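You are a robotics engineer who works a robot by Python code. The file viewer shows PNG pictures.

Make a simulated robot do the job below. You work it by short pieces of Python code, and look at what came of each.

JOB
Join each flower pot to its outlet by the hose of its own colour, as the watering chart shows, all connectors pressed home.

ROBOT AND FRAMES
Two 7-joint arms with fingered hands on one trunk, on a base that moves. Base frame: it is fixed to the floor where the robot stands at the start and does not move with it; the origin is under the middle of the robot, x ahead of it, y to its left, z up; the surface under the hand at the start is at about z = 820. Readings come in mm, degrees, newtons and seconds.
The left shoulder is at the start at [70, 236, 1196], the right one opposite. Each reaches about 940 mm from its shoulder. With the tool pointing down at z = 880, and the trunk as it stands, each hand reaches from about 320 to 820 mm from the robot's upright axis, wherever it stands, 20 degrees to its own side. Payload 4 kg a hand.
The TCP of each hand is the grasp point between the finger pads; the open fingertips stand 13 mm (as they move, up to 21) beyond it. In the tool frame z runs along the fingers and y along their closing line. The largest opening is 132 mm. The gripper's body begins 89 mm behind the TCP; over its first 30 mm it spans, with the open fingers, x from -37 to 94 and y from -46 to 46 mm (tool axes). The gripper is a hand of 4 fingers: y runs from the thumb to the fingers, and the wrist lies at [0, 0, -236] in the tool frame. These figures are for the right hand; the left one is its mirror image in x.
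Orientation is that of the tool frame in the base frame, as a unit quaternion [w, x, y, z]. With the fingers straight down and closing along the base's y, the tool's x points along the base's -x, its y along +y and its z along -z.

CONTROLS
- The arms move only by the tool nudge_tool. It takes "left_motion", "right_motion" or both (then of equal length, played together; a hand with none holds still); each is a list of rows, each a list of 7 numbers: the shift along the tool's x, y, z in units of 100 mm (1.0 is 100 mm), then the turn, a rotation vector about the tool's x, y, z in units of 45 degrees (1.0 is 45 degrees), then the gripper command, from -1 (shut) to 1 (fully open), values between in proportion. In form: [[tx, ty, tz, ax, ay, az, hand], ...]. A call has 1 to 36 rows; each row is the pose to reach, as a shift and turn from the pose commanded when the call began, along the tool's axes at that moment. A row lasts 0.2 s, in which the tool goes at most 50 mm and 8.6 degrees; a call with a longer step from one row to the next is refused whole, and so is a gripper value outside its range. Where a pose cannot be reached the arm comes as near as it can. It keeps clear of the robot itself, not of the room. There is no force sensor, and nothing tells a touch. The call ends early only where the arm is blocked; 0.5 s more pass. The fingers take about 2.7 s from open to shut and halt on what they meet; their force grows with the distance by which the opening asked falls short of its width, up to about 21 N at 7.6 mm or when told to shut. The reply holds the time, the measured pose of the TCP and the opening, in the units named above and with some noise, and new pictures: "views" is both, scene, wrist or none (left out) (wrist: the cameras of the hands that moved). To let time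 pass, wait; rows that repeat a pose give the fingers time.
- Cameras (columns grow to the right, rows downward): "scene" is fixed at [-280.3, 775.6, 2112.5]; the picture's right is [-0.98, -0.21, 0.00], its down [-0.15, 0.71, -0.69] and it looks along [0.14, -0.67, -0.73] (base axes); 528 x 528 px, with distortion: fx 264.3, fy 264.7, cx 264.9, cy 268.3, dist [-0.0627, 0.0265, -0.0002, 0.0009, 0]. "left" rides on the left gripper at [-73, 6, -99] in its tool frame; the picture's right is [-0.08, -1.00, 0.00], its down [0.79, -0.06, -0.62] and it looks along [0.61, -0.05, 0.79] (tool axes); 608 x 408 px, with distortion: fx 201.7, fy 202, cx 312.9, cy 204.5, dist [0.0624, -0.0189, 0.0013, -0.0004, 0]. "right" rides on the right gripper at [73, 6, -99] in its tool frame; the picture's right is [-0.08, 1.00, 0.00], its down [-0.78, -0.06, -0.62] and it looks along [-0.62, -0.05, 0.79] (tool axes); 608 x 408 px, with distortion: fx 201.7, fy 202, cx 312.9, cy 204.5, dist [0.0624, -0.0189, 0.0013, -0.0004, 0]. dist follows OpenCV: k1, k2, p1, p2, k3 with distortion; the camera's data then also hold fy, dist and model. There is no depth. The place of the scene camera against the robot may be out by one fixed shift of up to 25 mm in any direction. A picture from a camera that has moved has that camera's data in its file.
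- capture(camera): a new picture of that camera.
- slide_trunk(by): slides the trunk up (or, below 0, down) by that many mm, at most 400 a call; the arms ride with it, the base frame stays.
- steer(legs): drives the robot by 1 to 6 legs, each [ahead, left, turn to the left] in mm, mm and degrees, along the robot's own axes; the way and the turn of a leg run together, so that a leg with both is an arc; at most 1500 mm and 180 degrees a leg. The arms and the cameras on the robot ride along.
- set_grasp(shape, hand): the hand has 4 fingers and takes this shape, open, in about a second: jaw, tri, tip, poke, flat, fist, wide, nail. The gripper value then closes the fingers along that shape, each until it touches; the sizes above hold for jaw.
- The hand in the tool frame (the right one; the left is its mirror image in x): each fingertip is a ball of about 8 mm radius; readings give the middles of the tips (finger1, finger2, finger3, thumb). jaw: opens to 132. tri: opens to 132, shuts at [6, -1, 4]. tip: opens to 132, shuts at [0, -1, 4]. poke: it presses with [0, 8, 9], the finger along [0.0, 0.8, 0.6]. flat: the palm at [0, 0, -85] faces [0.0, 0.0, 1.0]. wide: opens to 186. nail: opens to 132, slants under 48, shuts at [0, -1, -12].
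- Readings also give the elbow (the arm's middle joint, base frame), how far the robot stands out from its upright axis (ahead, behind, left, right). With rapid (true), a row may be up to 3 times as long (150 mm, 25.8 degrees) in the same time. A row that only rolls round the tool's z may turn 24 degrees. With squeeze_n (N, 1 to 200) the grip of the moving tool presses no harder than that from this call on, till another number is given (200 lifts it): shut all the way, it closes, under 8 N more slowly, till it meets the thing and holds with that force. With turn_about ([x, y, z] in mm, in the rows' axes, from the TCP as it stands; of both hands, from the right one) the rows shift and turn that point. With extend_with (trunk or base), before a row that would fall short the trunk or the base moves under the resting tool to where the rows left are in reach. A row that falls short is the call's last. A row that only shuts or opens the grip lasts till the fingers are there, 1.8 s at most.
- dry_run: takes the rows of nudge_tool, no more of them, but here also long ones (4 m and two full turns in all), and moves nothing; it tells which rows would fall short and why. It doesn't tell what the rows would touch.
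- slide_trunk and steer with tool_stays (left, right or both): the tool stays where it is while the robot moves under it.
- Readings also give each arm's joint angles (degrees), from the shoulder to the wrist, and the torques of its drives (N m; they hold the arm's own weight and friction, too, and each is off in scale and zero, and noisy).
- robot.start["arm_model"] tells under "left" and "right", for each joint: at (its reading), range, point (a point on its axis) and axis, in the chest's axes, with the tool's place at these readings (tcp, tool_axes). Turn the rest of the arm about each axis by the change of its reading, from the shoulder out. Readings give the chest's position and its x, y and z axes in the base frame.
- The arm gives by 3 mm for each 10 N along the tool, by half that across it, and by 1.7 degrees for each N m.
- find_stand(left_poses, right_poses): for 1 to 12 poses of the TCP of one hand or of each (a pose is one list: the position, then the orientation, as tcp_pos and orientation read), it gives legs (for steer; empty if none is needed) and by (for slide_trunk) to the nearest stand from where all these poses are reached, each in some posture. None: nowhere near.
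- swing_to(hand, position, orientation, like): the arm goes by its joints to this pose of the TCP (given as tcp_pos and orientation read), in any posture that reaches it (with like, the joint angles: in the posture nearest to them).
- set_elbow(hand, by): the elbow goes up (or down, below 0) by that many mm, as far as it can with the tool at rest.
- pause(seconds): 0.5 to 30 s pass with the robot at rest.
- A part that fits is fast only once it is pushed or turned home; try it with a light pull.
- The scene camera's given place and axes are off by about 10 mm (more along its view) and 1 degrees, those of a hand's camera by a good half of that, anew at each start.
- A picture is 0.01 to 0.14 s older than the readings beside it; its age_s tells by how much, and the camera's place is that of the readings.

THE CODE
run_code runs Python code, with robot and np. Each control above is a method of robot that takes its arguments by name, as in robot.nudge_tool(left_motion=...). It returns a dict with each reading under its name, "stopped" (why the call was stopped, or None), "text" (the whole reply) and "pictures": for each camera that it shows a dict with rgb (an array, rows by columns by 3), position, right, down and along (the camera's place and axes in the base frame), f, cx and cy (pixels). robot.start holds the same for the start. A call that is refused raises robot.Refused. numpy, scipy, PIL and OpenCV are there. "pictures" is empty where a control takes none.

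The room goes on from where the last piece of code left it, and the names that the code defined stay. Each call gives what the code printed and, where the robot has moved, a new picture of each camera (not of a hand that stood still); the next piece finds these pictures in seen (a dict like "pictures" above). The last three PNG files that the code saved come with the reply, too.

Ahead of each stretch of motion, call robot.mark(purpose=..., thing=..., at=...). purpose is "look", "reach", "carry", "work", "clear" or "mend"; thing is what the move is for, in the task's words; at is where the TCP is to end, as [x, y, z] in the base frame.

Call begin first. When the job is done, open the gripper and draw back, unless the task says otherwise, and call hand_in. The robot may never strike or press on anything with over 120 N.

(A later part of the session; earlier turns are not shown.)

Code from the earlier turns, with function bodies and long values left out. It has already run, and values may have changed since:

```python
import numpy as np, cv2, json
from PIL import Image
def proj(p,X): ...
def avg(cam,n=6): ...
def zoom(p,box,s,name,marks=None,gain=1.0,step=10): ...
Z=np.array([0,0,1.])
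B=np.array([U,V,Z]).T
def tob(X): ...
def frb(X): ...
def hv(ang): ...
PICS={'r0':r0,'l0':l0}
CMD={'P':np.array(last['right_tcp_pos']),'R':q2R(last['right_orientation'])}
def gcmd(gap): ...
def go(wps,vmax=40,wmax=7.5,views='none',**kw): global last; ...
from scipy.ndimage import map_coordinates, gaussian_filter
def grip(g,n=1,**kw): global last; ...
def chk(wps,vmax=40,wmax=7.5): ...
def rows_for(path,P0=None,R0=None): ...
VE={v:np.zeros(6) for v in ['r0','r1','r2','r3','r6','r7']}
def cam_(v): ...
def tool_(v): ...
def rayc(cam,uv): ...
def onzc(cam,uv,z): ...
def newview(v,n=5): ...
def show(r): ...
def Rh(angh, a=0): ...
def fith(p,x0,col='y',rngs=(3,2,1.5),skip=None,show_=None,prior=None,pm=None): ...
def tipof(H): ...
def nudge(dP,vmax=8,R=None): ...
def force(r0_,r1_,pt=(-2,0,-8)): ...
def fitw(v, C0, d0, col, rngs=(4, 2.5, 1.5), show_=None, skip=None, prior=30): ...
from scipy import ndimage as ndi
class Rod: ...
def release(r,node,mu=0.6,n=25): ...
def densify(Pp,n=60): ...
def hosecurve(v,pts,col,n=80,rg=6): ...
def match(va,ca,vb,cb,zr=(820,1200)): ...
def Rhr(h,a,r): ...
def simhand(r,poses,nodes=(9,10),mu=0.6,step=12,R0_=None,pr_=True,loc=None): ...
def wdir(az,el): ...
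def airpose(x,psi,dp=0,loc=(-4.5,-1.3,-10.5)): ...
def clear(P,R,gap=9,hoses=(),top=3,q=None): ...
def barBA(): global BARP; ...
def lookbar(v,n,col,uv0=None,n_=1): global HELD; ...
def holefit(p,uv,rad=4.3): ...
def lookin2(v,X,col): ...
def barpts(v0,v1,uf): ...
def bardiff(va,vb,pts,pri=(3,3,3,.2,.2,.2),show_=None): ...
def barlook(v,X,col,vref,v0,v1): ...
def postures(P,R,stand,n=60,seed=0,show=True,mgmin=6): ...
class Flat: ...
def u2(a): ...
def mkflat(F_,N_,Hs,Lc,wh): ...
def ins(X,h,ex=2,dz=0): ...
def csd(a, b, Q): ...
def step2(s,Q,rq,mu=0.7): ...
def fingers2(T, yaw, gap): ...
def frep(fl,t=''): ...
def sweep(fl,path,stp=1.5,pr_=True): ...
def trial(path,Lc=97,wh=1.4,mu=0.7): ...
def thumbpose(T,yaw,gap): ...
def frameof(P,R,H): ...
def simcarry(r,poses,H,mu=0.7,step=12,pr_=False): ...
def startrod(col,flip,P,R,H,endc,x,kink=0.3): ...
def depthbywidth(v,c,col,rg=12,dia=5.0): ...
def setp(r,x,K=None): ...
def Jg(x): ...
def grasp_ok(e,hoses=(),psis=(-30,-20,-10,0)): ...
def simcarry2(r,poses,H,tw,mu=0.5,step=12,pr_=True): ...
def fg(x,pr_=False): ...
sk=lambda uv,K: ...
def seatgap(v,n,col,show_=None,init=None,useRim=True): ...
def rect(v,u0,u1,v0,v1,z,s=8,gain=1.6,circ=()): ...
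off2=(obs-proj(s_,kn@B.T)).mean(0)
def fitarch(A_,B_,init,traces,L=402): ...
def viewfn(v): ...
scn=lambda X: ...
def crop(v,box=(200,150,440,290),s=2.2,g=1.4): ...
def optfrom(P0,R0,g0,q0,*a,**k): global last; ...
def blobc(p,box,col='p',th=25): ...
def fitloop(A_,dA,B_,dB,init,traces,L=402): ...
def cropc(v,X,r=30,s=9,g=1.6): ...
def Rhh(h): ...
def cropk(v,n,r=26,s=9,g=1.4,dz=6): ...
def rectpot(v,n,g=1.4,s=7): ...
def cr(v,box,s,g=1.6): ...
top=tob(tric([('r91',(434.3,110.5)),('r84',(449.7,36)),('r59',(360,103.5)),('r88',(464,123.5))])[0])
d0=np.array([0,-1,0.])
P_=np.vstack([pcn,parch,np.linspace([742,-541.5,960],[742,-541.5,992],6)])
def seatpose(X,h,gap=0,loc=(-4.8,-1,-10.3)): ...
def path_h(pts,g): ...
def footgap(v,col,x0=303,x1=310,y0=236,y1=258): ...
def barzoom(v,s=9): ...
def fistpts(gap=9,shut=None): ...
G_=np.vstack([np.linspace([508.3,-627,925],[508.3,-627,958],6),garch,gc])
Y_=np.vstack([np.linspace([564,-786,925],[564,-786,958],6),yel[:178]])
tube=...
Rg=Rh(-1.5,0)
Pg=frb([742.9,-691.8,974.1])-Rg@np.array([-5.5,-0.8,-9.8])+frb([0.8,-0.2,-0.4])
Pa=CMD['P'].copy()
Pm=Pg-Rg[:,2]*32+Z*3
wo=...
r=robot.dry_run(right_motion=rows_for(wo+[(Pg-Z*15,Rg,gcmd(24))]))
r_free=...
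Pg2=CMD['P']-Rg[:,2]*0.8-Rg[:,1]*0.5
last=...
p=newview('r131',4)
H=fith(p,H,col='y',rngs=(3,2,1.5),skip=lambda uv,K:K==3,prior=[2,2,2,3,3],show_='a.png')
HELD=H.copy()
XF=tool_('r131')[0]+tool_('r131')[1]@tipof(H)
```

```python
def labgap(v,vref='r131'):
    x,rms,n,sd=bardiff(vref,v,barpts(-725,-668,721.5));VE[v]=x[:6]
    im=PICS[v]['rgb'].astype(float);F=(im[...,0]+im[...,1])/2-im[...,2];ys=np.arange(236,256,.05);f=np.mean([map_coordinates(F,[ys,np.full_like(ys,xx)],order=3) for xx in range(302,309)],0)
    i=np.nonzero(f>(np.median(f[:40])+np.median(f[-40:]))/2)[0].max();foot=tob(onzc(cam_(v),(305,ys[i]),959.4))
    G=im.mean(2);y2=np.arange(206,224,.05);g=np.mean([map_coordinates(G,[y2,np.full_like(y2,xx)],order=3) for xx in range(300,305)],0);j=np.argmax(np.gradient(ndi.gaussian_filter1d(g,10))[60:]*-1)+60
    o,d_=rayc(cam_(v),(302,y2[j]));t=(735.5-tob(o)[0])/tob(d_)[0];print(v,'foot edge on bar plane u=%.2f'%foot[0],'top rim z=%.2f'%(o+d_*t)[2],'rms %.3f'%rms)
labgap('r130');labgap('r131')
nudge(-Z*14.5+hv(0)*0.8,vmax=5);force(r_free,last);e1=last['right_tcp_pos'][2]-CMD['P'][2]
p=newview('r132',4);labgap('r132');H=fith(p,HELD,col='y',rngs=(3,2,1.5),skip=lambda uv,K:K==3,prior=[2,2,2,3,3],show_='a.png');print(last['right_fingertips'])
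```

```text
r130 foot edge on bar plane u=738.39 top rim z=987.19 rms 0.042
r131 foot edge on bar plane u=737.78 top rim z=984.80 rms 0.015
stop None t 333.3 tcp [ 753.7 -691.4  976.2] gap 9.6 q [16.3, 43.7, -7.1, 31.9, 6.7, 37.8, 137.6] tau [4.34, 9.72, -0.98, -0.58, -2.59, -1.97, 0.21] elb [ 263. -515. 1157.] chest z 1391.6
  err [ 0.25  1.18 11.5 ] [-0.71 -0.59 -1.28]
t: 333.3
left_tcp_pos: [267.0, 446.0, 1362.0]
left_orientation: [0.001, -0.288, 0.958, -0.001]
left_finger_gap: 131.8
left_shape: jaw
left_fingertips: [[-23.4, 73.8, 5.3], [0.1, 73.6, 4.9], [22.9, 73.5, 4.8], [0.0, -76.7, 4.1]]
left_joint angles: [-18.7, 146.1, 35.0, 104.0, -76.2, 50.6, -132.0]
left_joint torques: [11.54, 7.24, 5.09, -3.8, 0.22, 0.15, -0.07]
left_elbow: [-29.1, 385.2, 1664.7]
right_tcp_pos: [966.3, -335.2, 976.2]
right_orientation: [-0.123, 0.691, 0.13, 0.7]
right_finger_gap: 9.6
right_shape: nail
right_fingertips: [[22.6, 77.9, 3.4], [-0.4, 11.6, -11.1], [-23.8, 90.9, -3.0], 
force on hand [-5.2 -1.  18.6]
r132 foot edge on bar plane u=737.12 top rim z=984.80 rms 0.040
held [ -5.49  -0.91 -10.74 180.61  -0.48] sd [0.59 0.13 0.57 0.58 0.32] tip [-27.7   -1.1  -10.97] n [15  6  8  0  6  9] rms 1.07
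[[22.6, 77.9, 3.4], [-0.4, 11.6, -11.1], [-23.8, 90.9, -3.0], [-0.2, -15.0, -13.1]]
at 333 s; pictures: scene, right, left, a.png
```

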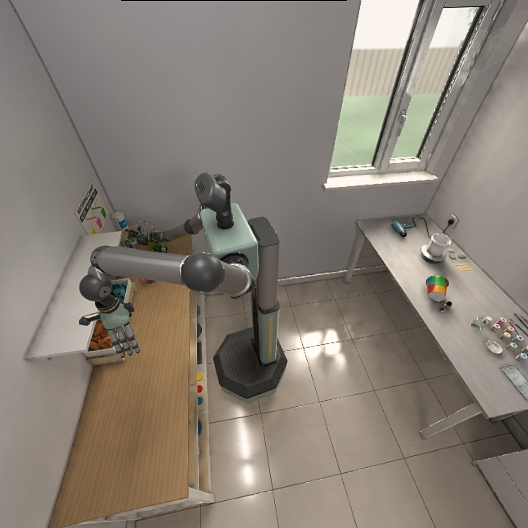

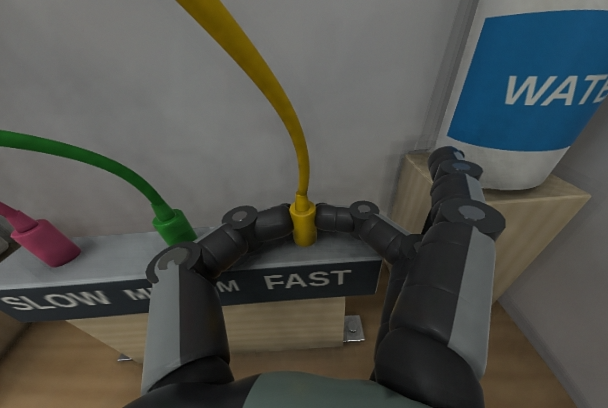

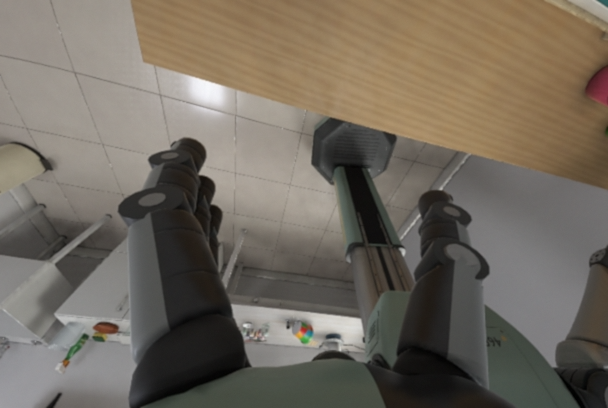

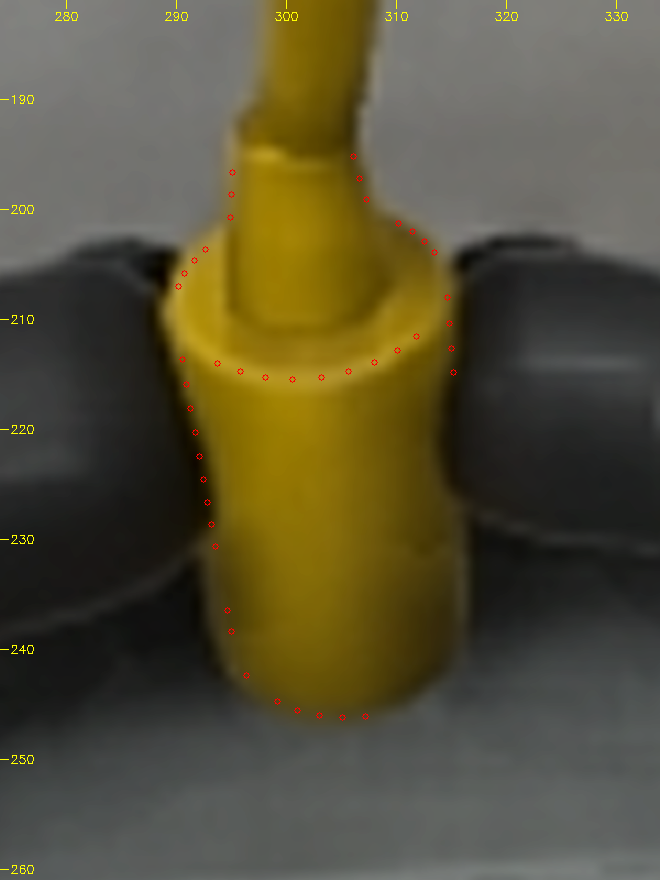

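```python
nudge(Z*(e1+3.8),vmax=7);force(r_free,last)
p=newview('r133',4);labgap('r133');H=fith(p,H,col='y',rngs=(3,2,1.5),skip=lambda uv,K:K==3,prior=[2,2,2,3,3]);print(last['right_fingertips'])
Image.fromarray(np.hstack([rect(v,712,772,-720,-665,959.4,6,gain=1.9,circ=[(742.9,-691.5,7.12)]) for v in ('r130','r132','r133')])).save('a.png')
```

```text
stop None t 334.3 tcp [ 753.4 -694.7  978.1] gap 9.9 q [12.1, 44.9, -5.4, 38.1, 6.7, 34.4, 139.0] tau [12.43, 19.11, 6.03, 5.3, 1.31, 1.19, 0.0] elb [ 242. -522. 1153.] chest z 1391.9
  err [-0.1  -2.15 -1.9 ] [-0.06  0.1  -0.96]
force on hand [ 0.7 -1.4 -2. ]
r133 foot edge on bar plane u=737.15 top rim z=984.57 rms 0.036
held [ -6.49  -1.   -10.21 178.62  -0.96] sd [0.61 0.16 0.61 0.6  0.48] tip [-28.69  -1.37  -9.68] n [15  4  7  0  6  9] rms 1.19
[[22.6, 77.9, 3.4], [-0.4, 11.6, -11.1], [-23.8, 90.9, -3.0], [-0.2, -15.0, -13.1]]
at 334 s; pictures: scene, right, left, a.png
```

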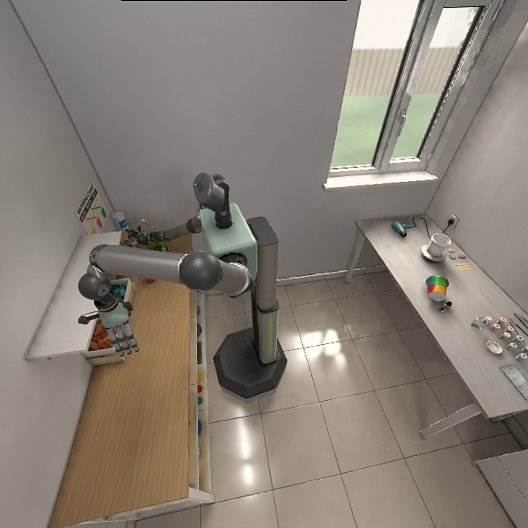

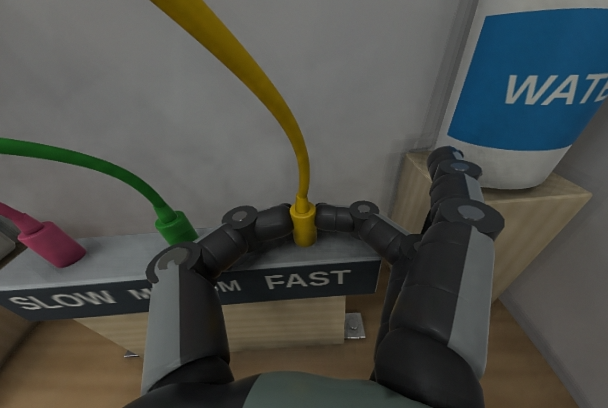

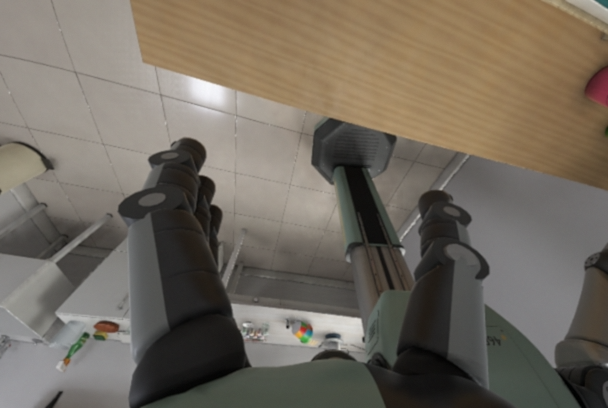

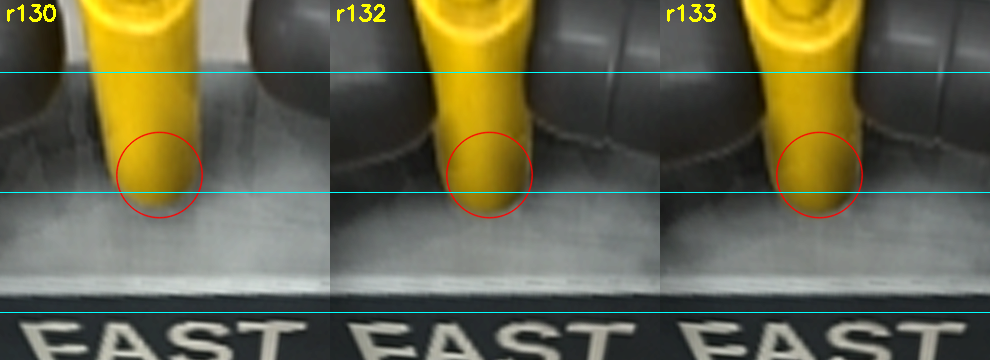

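```python
nudge(Z*3.6+hv(0)*0.5+hv(90)*0.8,vmax=7);force(r_free,last)
p=newview('r134',4);labgap('r134');H=fith(p,H,col='y',rngs=(3,2,1.5),skip=lambda uv,K:K==3,prior=[2,2,2,3,3])
Image.fromarray(np.hstack([rect(v,712,772,-720,-665,959.4,6,gain=1.9,circ=[(742.9,-691.5,7.12)]) for v in ('r132','r133','r134')])).save('a.png')
```

```text
stop None t 334.9 tcp [ 753.  -693.6  979.9] gap 9.9 q [11.2, 45.0, -5.0, 39.4, 6.7, 33.8, 139.3] tau [15.43, 21.99, 7.72, 8.43, 2.35, 2.1, -0.05] elb [ 241. -523. 1157.] chest z 1392.2
  err [-1.02 -1.9  -3.7 ] [ 0.23  0.28 -0.87]
force on hand [-2.  -1.9 -7.7]
r134 foot edge on bar plane u=737.36 top rim z=984.48 rms 0.043
held [ -6.54  -0.96 -10.63 178.11  -0.97] sd [0.56 0.15 0.58 0.56 0.41] tip [-28.73  -1.34  -9.89] n [15  5  7  0  6  9] rms 1.17
at 335 s; pictures: scene, right, a.png
```

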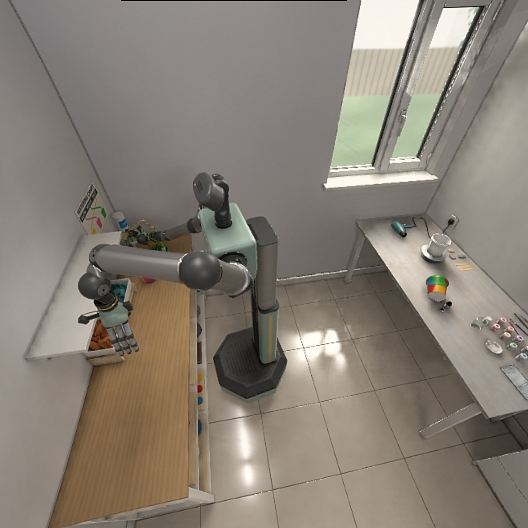

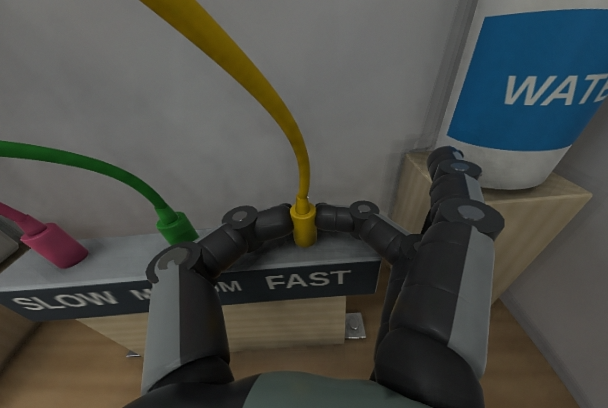

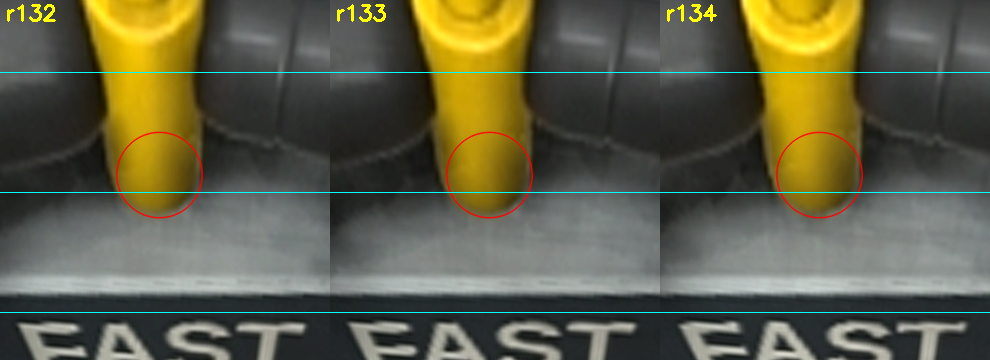

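```python
nudge(-Z*17.5+hv(0)*0.3,vmax=7);force(r_free,last);e1=last['right_tcp_pos'][2]-CMD['P'][2]
p=newview('r135',3);labgap('r135')
P0=CMD['P']+Z*(e1-0.5);R0=CMD['R'];Pb=frb([688,-696,986])
robot.mark(purpose='clear',thing='yellow connector in the FAST outlet',at=[float(x) for x in frb([450,-698,986])])
go([(P0,R0,gcmd(14))],vmax=8,squeeze_n=200);grip(gcmd(26));print(clear(P0,R0,26,[G_,Y_,tube],3))
go([(P0-R0[:,2]*22+Z*2,R0,gcmd(27)),(Pb,Rh(0),gcmd(27))],vmax=18)
p=newview('r136',6);zoom(p,(0,0,608,408),1.8,'b.png',gain=1.5,step=40);zoom(p,(110,150,330,215),4.8,'a.png',gain=1.6,step=20)
for col,v_ in (('p',-541.5),('g',-616.1),('y',-691.3)): fitw('r136',np.array([742.8,v_,973.]),[0,-89.5],col,prior=np.array([.3,3,10,30,1]),skip=lambda uv,K:K==3)
```

```text
stop None t 335.8 tcp [ 753.6 -693.6  977.5] gap 9.9 q [15.5, 43.8, -6.2, 33.0, 6.2, 37.5, 137.5] tau [6.49, 13.32, 1.0, 1.37, -1.31, -1.16, -0.04] elb [ 259. -511. 1156.] chest z 1391.8
  err [-0.65 -1.87 11.4 ] [-0.39 -0.66 -1.12]
t: 335.8
left_tcp_pos: [266.0, 444.4, 1361.0]
left_orientation: [0.001, -0.287, 0.958, -0.001]
left_finger_gap: 131.8
left_shape: jaw
left_fingertips: [[-23.4, 73.8, 5.3], [0.1, 73.6, 4.9], [22.9, 73.5, 4.8], [0.0, -76.7, 4.1]]
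left_joint angles: [-18.7, 146.1, 35.0, 104.1, -76.2, 50.6, -132.0]
left_joint torques: [11.46, 7.09, 5.34, -3.92, 0.29, 0.21, -0.1]
left_elbow: [-28.3, 383.7, 1667.8]
right_tcp_pos: [967.1, -337.3, 977.5]
right_orientation: [-0.126, 0.691, 0.129, 0.7]
right_finger_gap: 9.9
right_shape: nail
right_fingertips: [[22.6, 77.9, 3.4], [-0.4, 11.6, -11.1], [-23.8, 90.9, -3.0],
force on hand [-4.4 -0.5 12.4]
r135 foot edge on bar plane u=737.08 top rim z=984.30 rms 0.038
stop None t 336.6 tcp [ 752.6 -693.   979. ] gap 12.0 q [12.7, 44.6, -5.1, 37.1, 6.1, 35.4, 138.4] tau [12.93, 20.28, 6.41, 4.61, 1.44, 0.74, -0.15] elb [ 246. -519. 1157.] chest z 1390.8
  err [-1.71 -1.3   2.  ] [ 0.2  -0.21 -0.63]
stop None t 337.9 tcp [ 753.1 -694.9  977.6] gap 26.4 q [13.2, 44.7, -5.4, 36.2, 5.7, 36.3, 138.4] tau [11.64, 19.21, 4.61, 3.69, 0.98, 0.68, -0.15] elb [ 247. -522. 1157.] chest z 1390.9
[[23.4, 102.2, -12.4], [-0.5, 21.4, -11.0], [-22.8, 98.1, -9.0], [0.0, -22.9, -13.1]]
[('bar', 6, [0, -53, -37]), ('tankstand', 7, [-23, 103, -12]), ('hose2', 10, [-23, 95, -22])]
stop None t 339.8 tcp [ 687.6 -695.9  988. ] gap 26.4 q [-7.3, 48.0, 1.5, 54.7, 12.9, 31.9, 145.9] tau [7.22, 19.41, 7.16, 3.61, 1.25, 0.64, -0.18] elb [ 168. -549. 1161.] chest z 1392.8
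  err [-0.39  0.13  2.  ] [ 0.14 -0.11 -0.22]
free [ 741.8  -540.54  972.57   44.99  -92.06] sd [0.6  0.65 0.39 7.52 0.94] [28 13  8  0  6  9] rms 0.84
free [ 742.42 -615.    972.47  -14.76  -89.63] sd [ 0.45  0.27  0.29 32.92  0.4 ] [28 13  8  0  6  8] rms 0.56
free [ 742.92 -690.37  972.57   64.73  -87.78] sd [ 0.31  0.07  0.22 17.3   0.47] [28 13  8  0  6  9] rms 0.77
at 340 s; pictures: scene, right, b.png, a.png
```

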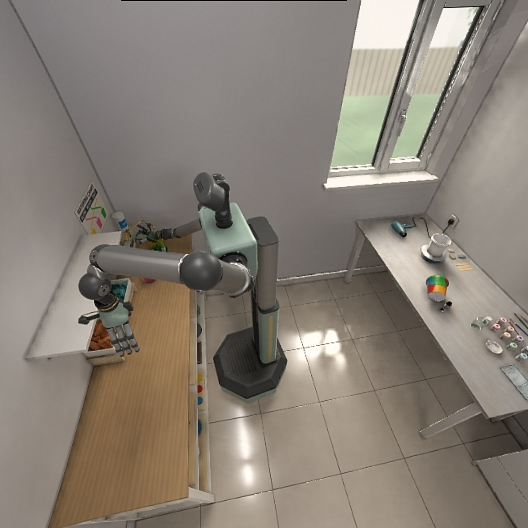

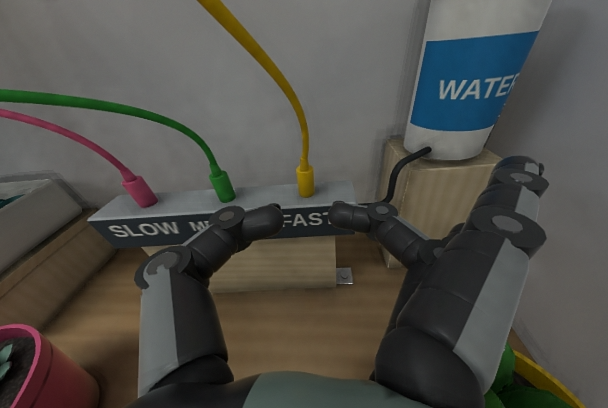

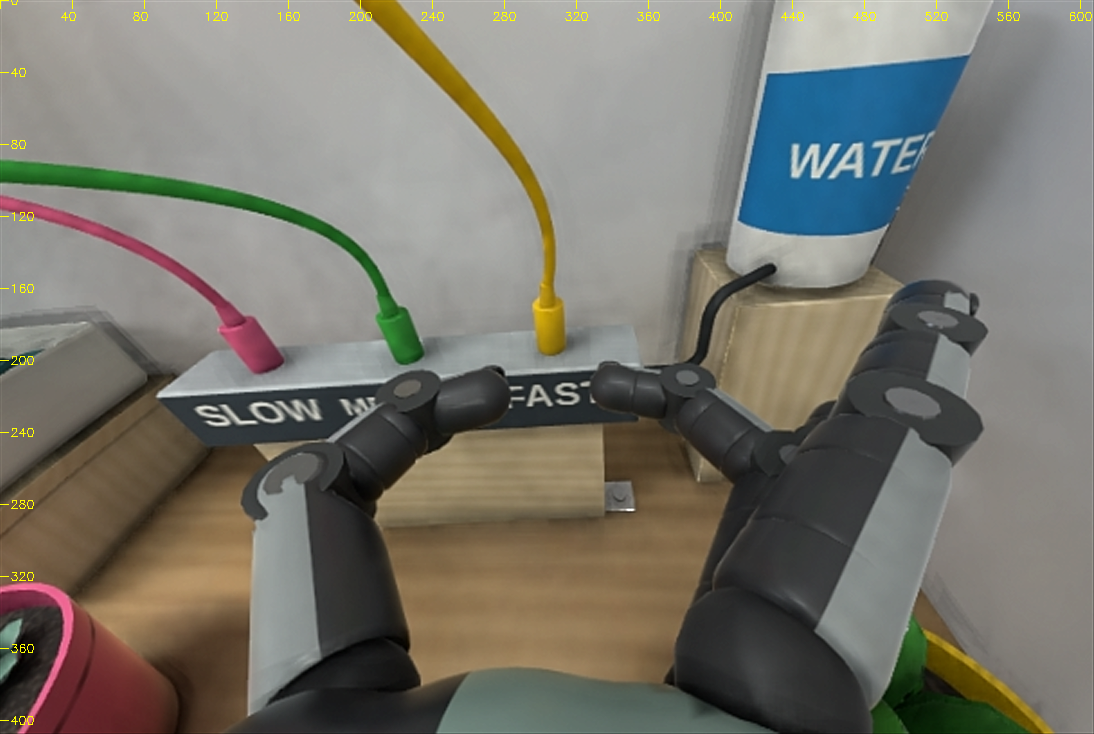

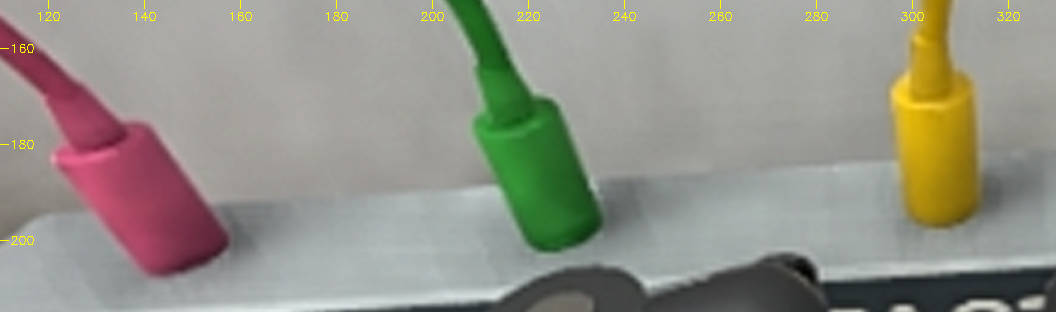

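```python
Pe=frb([405,-655,1030])
robot.mark(purpose='clear',thing='hoses and pots',at=[float(x) for x in Pe])
last=robot.set_grasp(shape='fist',hand='right');CMD['g']=1.0;show(last);print(last['right_fingertips'])
wo=[(frb([560,-698,986]),Rh(0),1.0),(frb([480,-698,988]),Rh(0),1.0),(frb([440,-688,1000]),Rh(-3,-2),1.0),(Pe,Rh(-6,-8),1.0)]
r=chk(wo,30)
if np.abs(np.array(last['right_fingertips'])[:,1]).max()<48 and 'every row' in r['text']:
    go(wo,vmax=30)
    last=robot.set_grasp(shape='jaw',hand='right');show(last)
    p=newview('r137',6);zoom(p,(0,0,608,408),1.8,'a.png',gain=1.3,step=40)
    s_=avg('scene',6);zoom(s_,(65,170,215,300),7,'c.png',gain=1.3,step=20)
```

```text
stop None t 341.4 tcp [ 688.  -695.8  988. ] gap 0.3 q [-7.2, 48.0, 1.5, 54.6, 12.9, 31.9, 145.9] tau [7.49, 19.99, 6.86, 3.41, 1.15, 0.52, -0.07] elb [ 168. -549. 1161.] chest z 1392.8
[[22.1, -39.4, -98.4], [-0.1, 1.4, 8.3], [-23.4, -40.1, -102.0], [0.0, -6.9, 2.4]]
11 rows: every row is in reach
stop None t 344.8 tcp [ 404.4 -654.3 1026.8] gap 0.3 q [-57.2, 28.1, 23.8, 94.0, 33.3, 36.7, 146.6] tau [-6.43, 9.13, 7.08, 3.89, 1.11, 0.6, -0.05] elb [ -83. -509. 1207.] chest z 1391.9
  err [-0.57  0.7  -3.2 ] [ 0.11  0.02 -0.27]
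stop None t 345.7 tcp [ 404.8 -654.2 1026.8] gap 131.3 q [-57.2, 28.2, 23.8, 94.0, 33.3, 36.7, 146.6] tau [-6.63, 8.29, 7.27, 3.79, 1.24, 0.39, -0.16] elb [ -83. -509. 1207.] chest z 1391.9
at 346 s; pictures: scene, right, a.png, c.png
```

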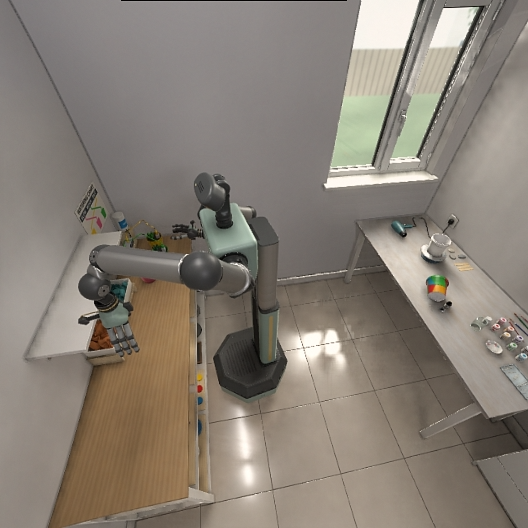

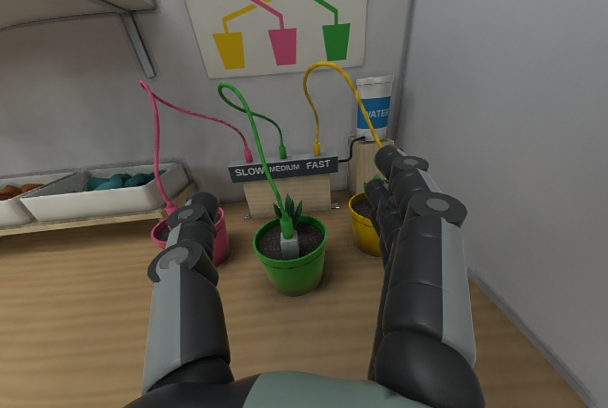

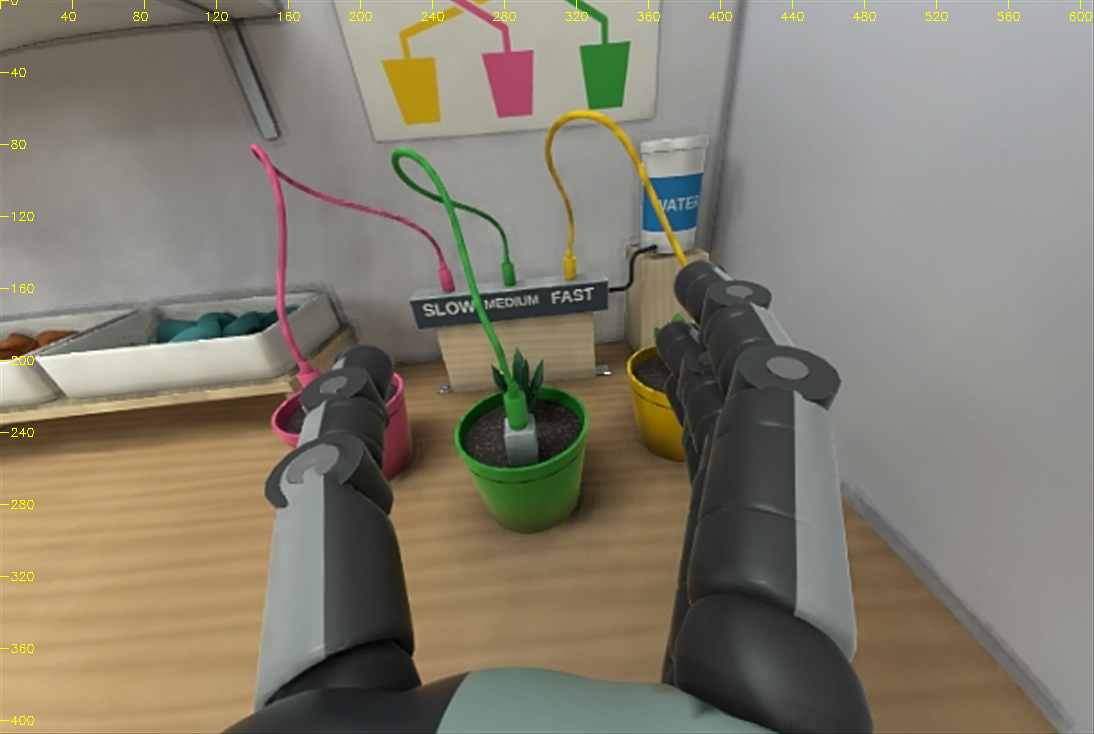

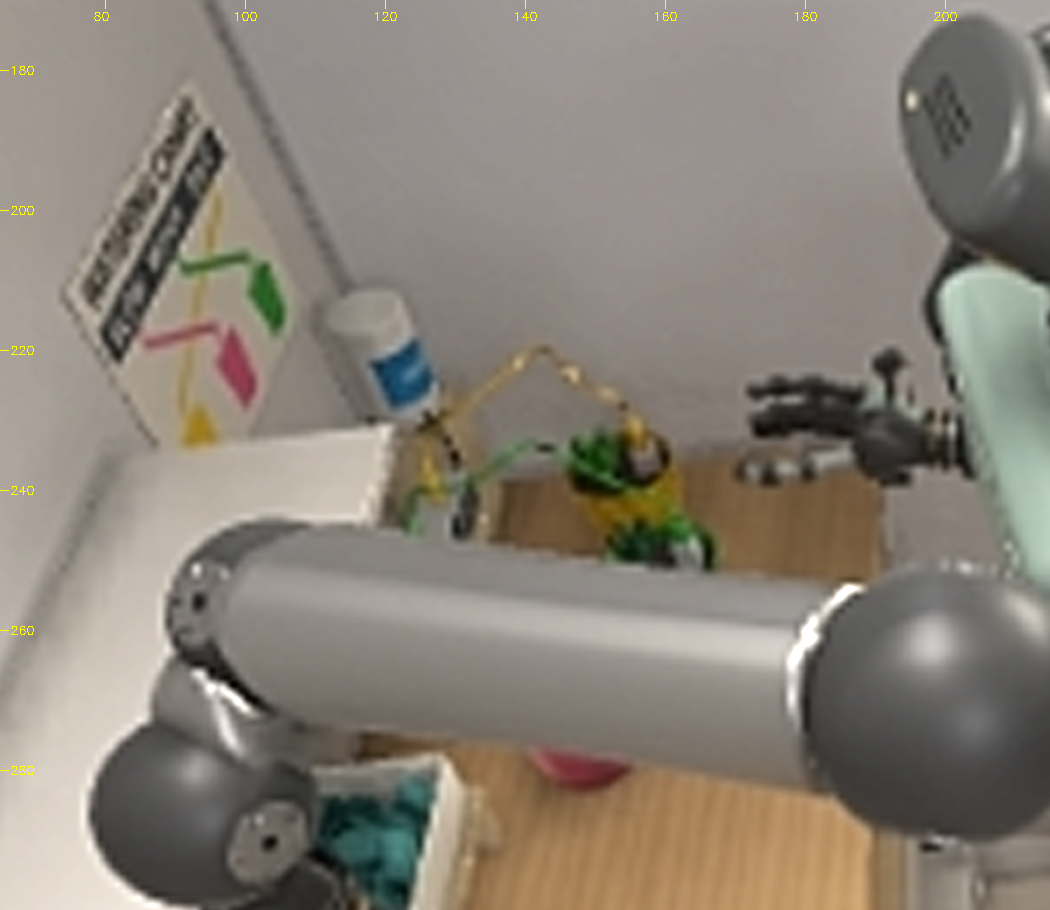

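```python
for col,v_ in (('p',-541.5),('g',-616.1),('y',-691.3)): fitw('r137',np.array([742.8,v_,973.]),[0,-89.5],col,prior=np.array([.3,3,10,30,1]),skip=lambda uv,K:K==3,rngs=(3,2,1.5))
zoom(PICS['r137'],(225,128,340,185),9,'a.png',gain=1.5)
print(clear(*tool_('r137'),132,[G_,Y_,P_],3))
best=[]
for v in PICS:
    if v.startswith('r'):
        q,okk=viewfn(v)(np.array([[838,-560,1330],[838,-760,1330],[838,-560,1150],[838,-760,1150]])@B.T)
        if okk.all() and (q>0).all() and (q[:,0]<608).all() and (q[:,1]<408).all(): best.append(v)
print(best)
s_=avg('scene',12);vv,zz=np.meshgrid(np.arange(-470,-830,-0.5),np.arange(1400,1080,-0.5));q=(proj(s_,np.c_[np.full(vv.size,838),vv.ravel(),zz.ravel()]@B.T)+off2).astype(np.float32)
im=cv2.remap(s_['rgb'],q[:,0].reshape(vv.shape),q[:,1].reshape(vv.shape),cv2.INTER_CUBIC);Image.fromarray(np.clip(im*1.4,0,255).astype(np.uint8)).save('b.png')
if best: zoom(PICS[best[0]],(0,0,608,408),1.8,'c.png',gain=1.3,step=40)
```

```text
free [ 742.83 -539.21  972.47   -9.94  -88.77] sd [ 0.3   0.15  0.2  26.43  1.15] [28 13  8  0  6  8] rms 0.63
free [ 742.88 -614.46  972.59   -6.75  -88.63] sd [ 0.31  0.14  0.24 24.56  1.41] [28 12  8  0  6  8] rms 0.96
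free [ 742.88 -690.59  972.36   11.52  -88.82] sd [ 0.32  0.17  0.23 27.97  1.2 ] [27 12  8  0  6  9] rms 0.87
[('rwall', 117, [-23, 103, -12]), ('hose0', 120, [0, -76, -13]), ('gpot', 133, [0, -76, -13])]
['r14']
at 346 s; pictures: a.png, b.png, c.png
```

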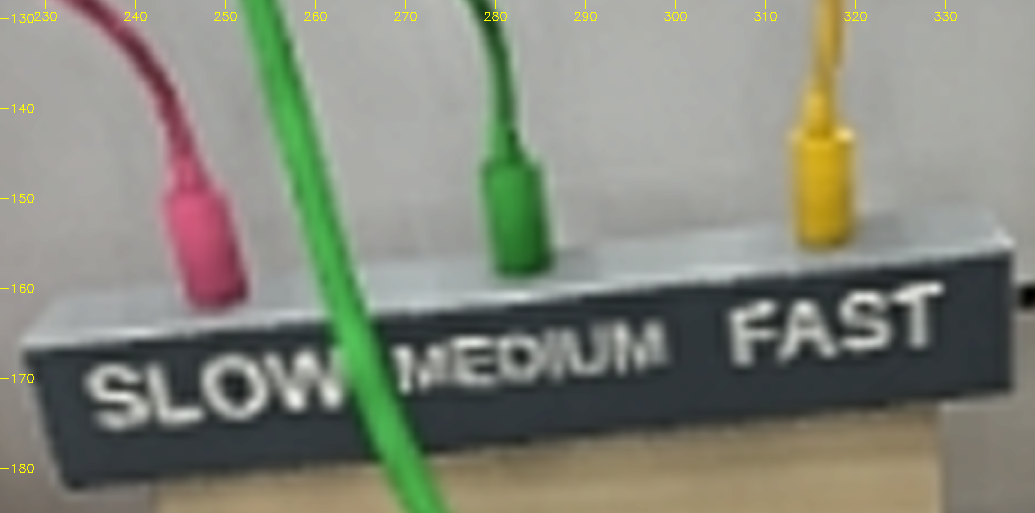

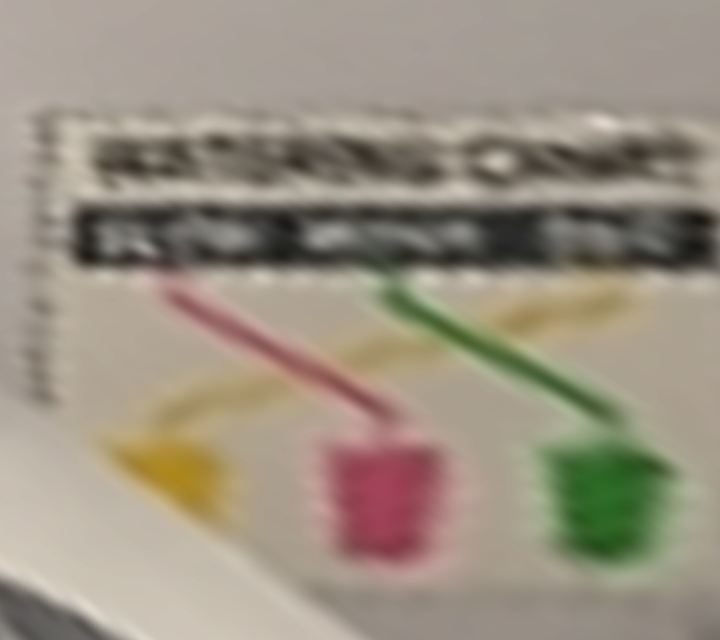

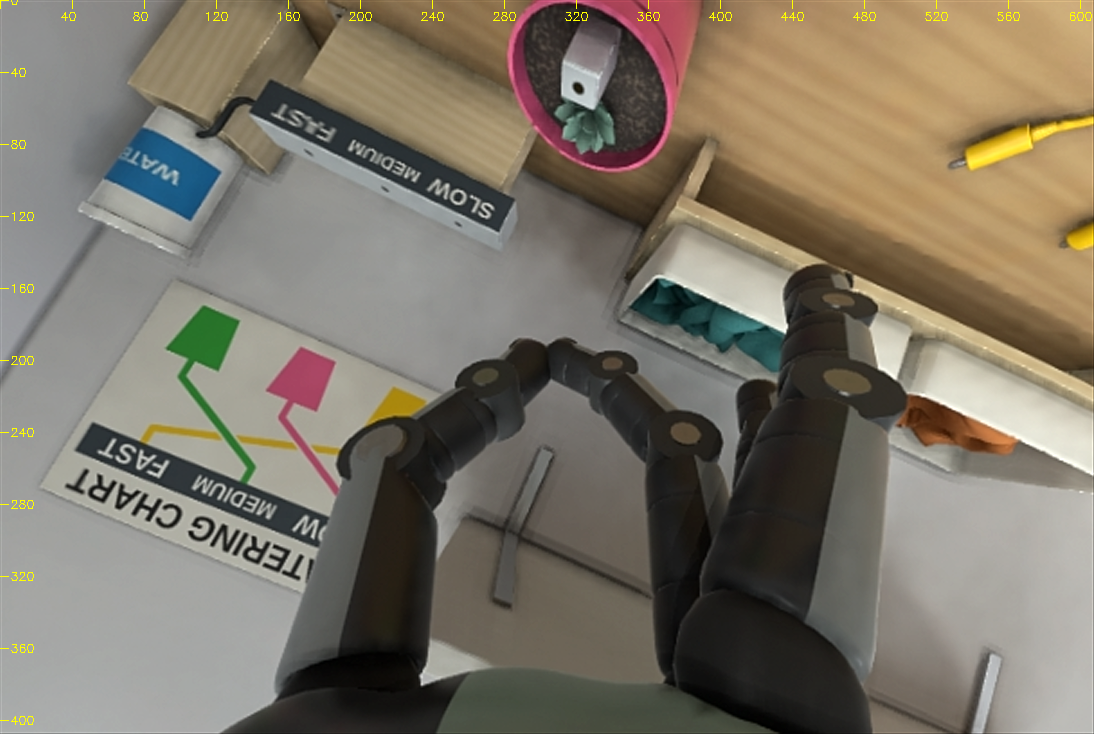

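Request:
hand_in()

```text
Handed in.
```

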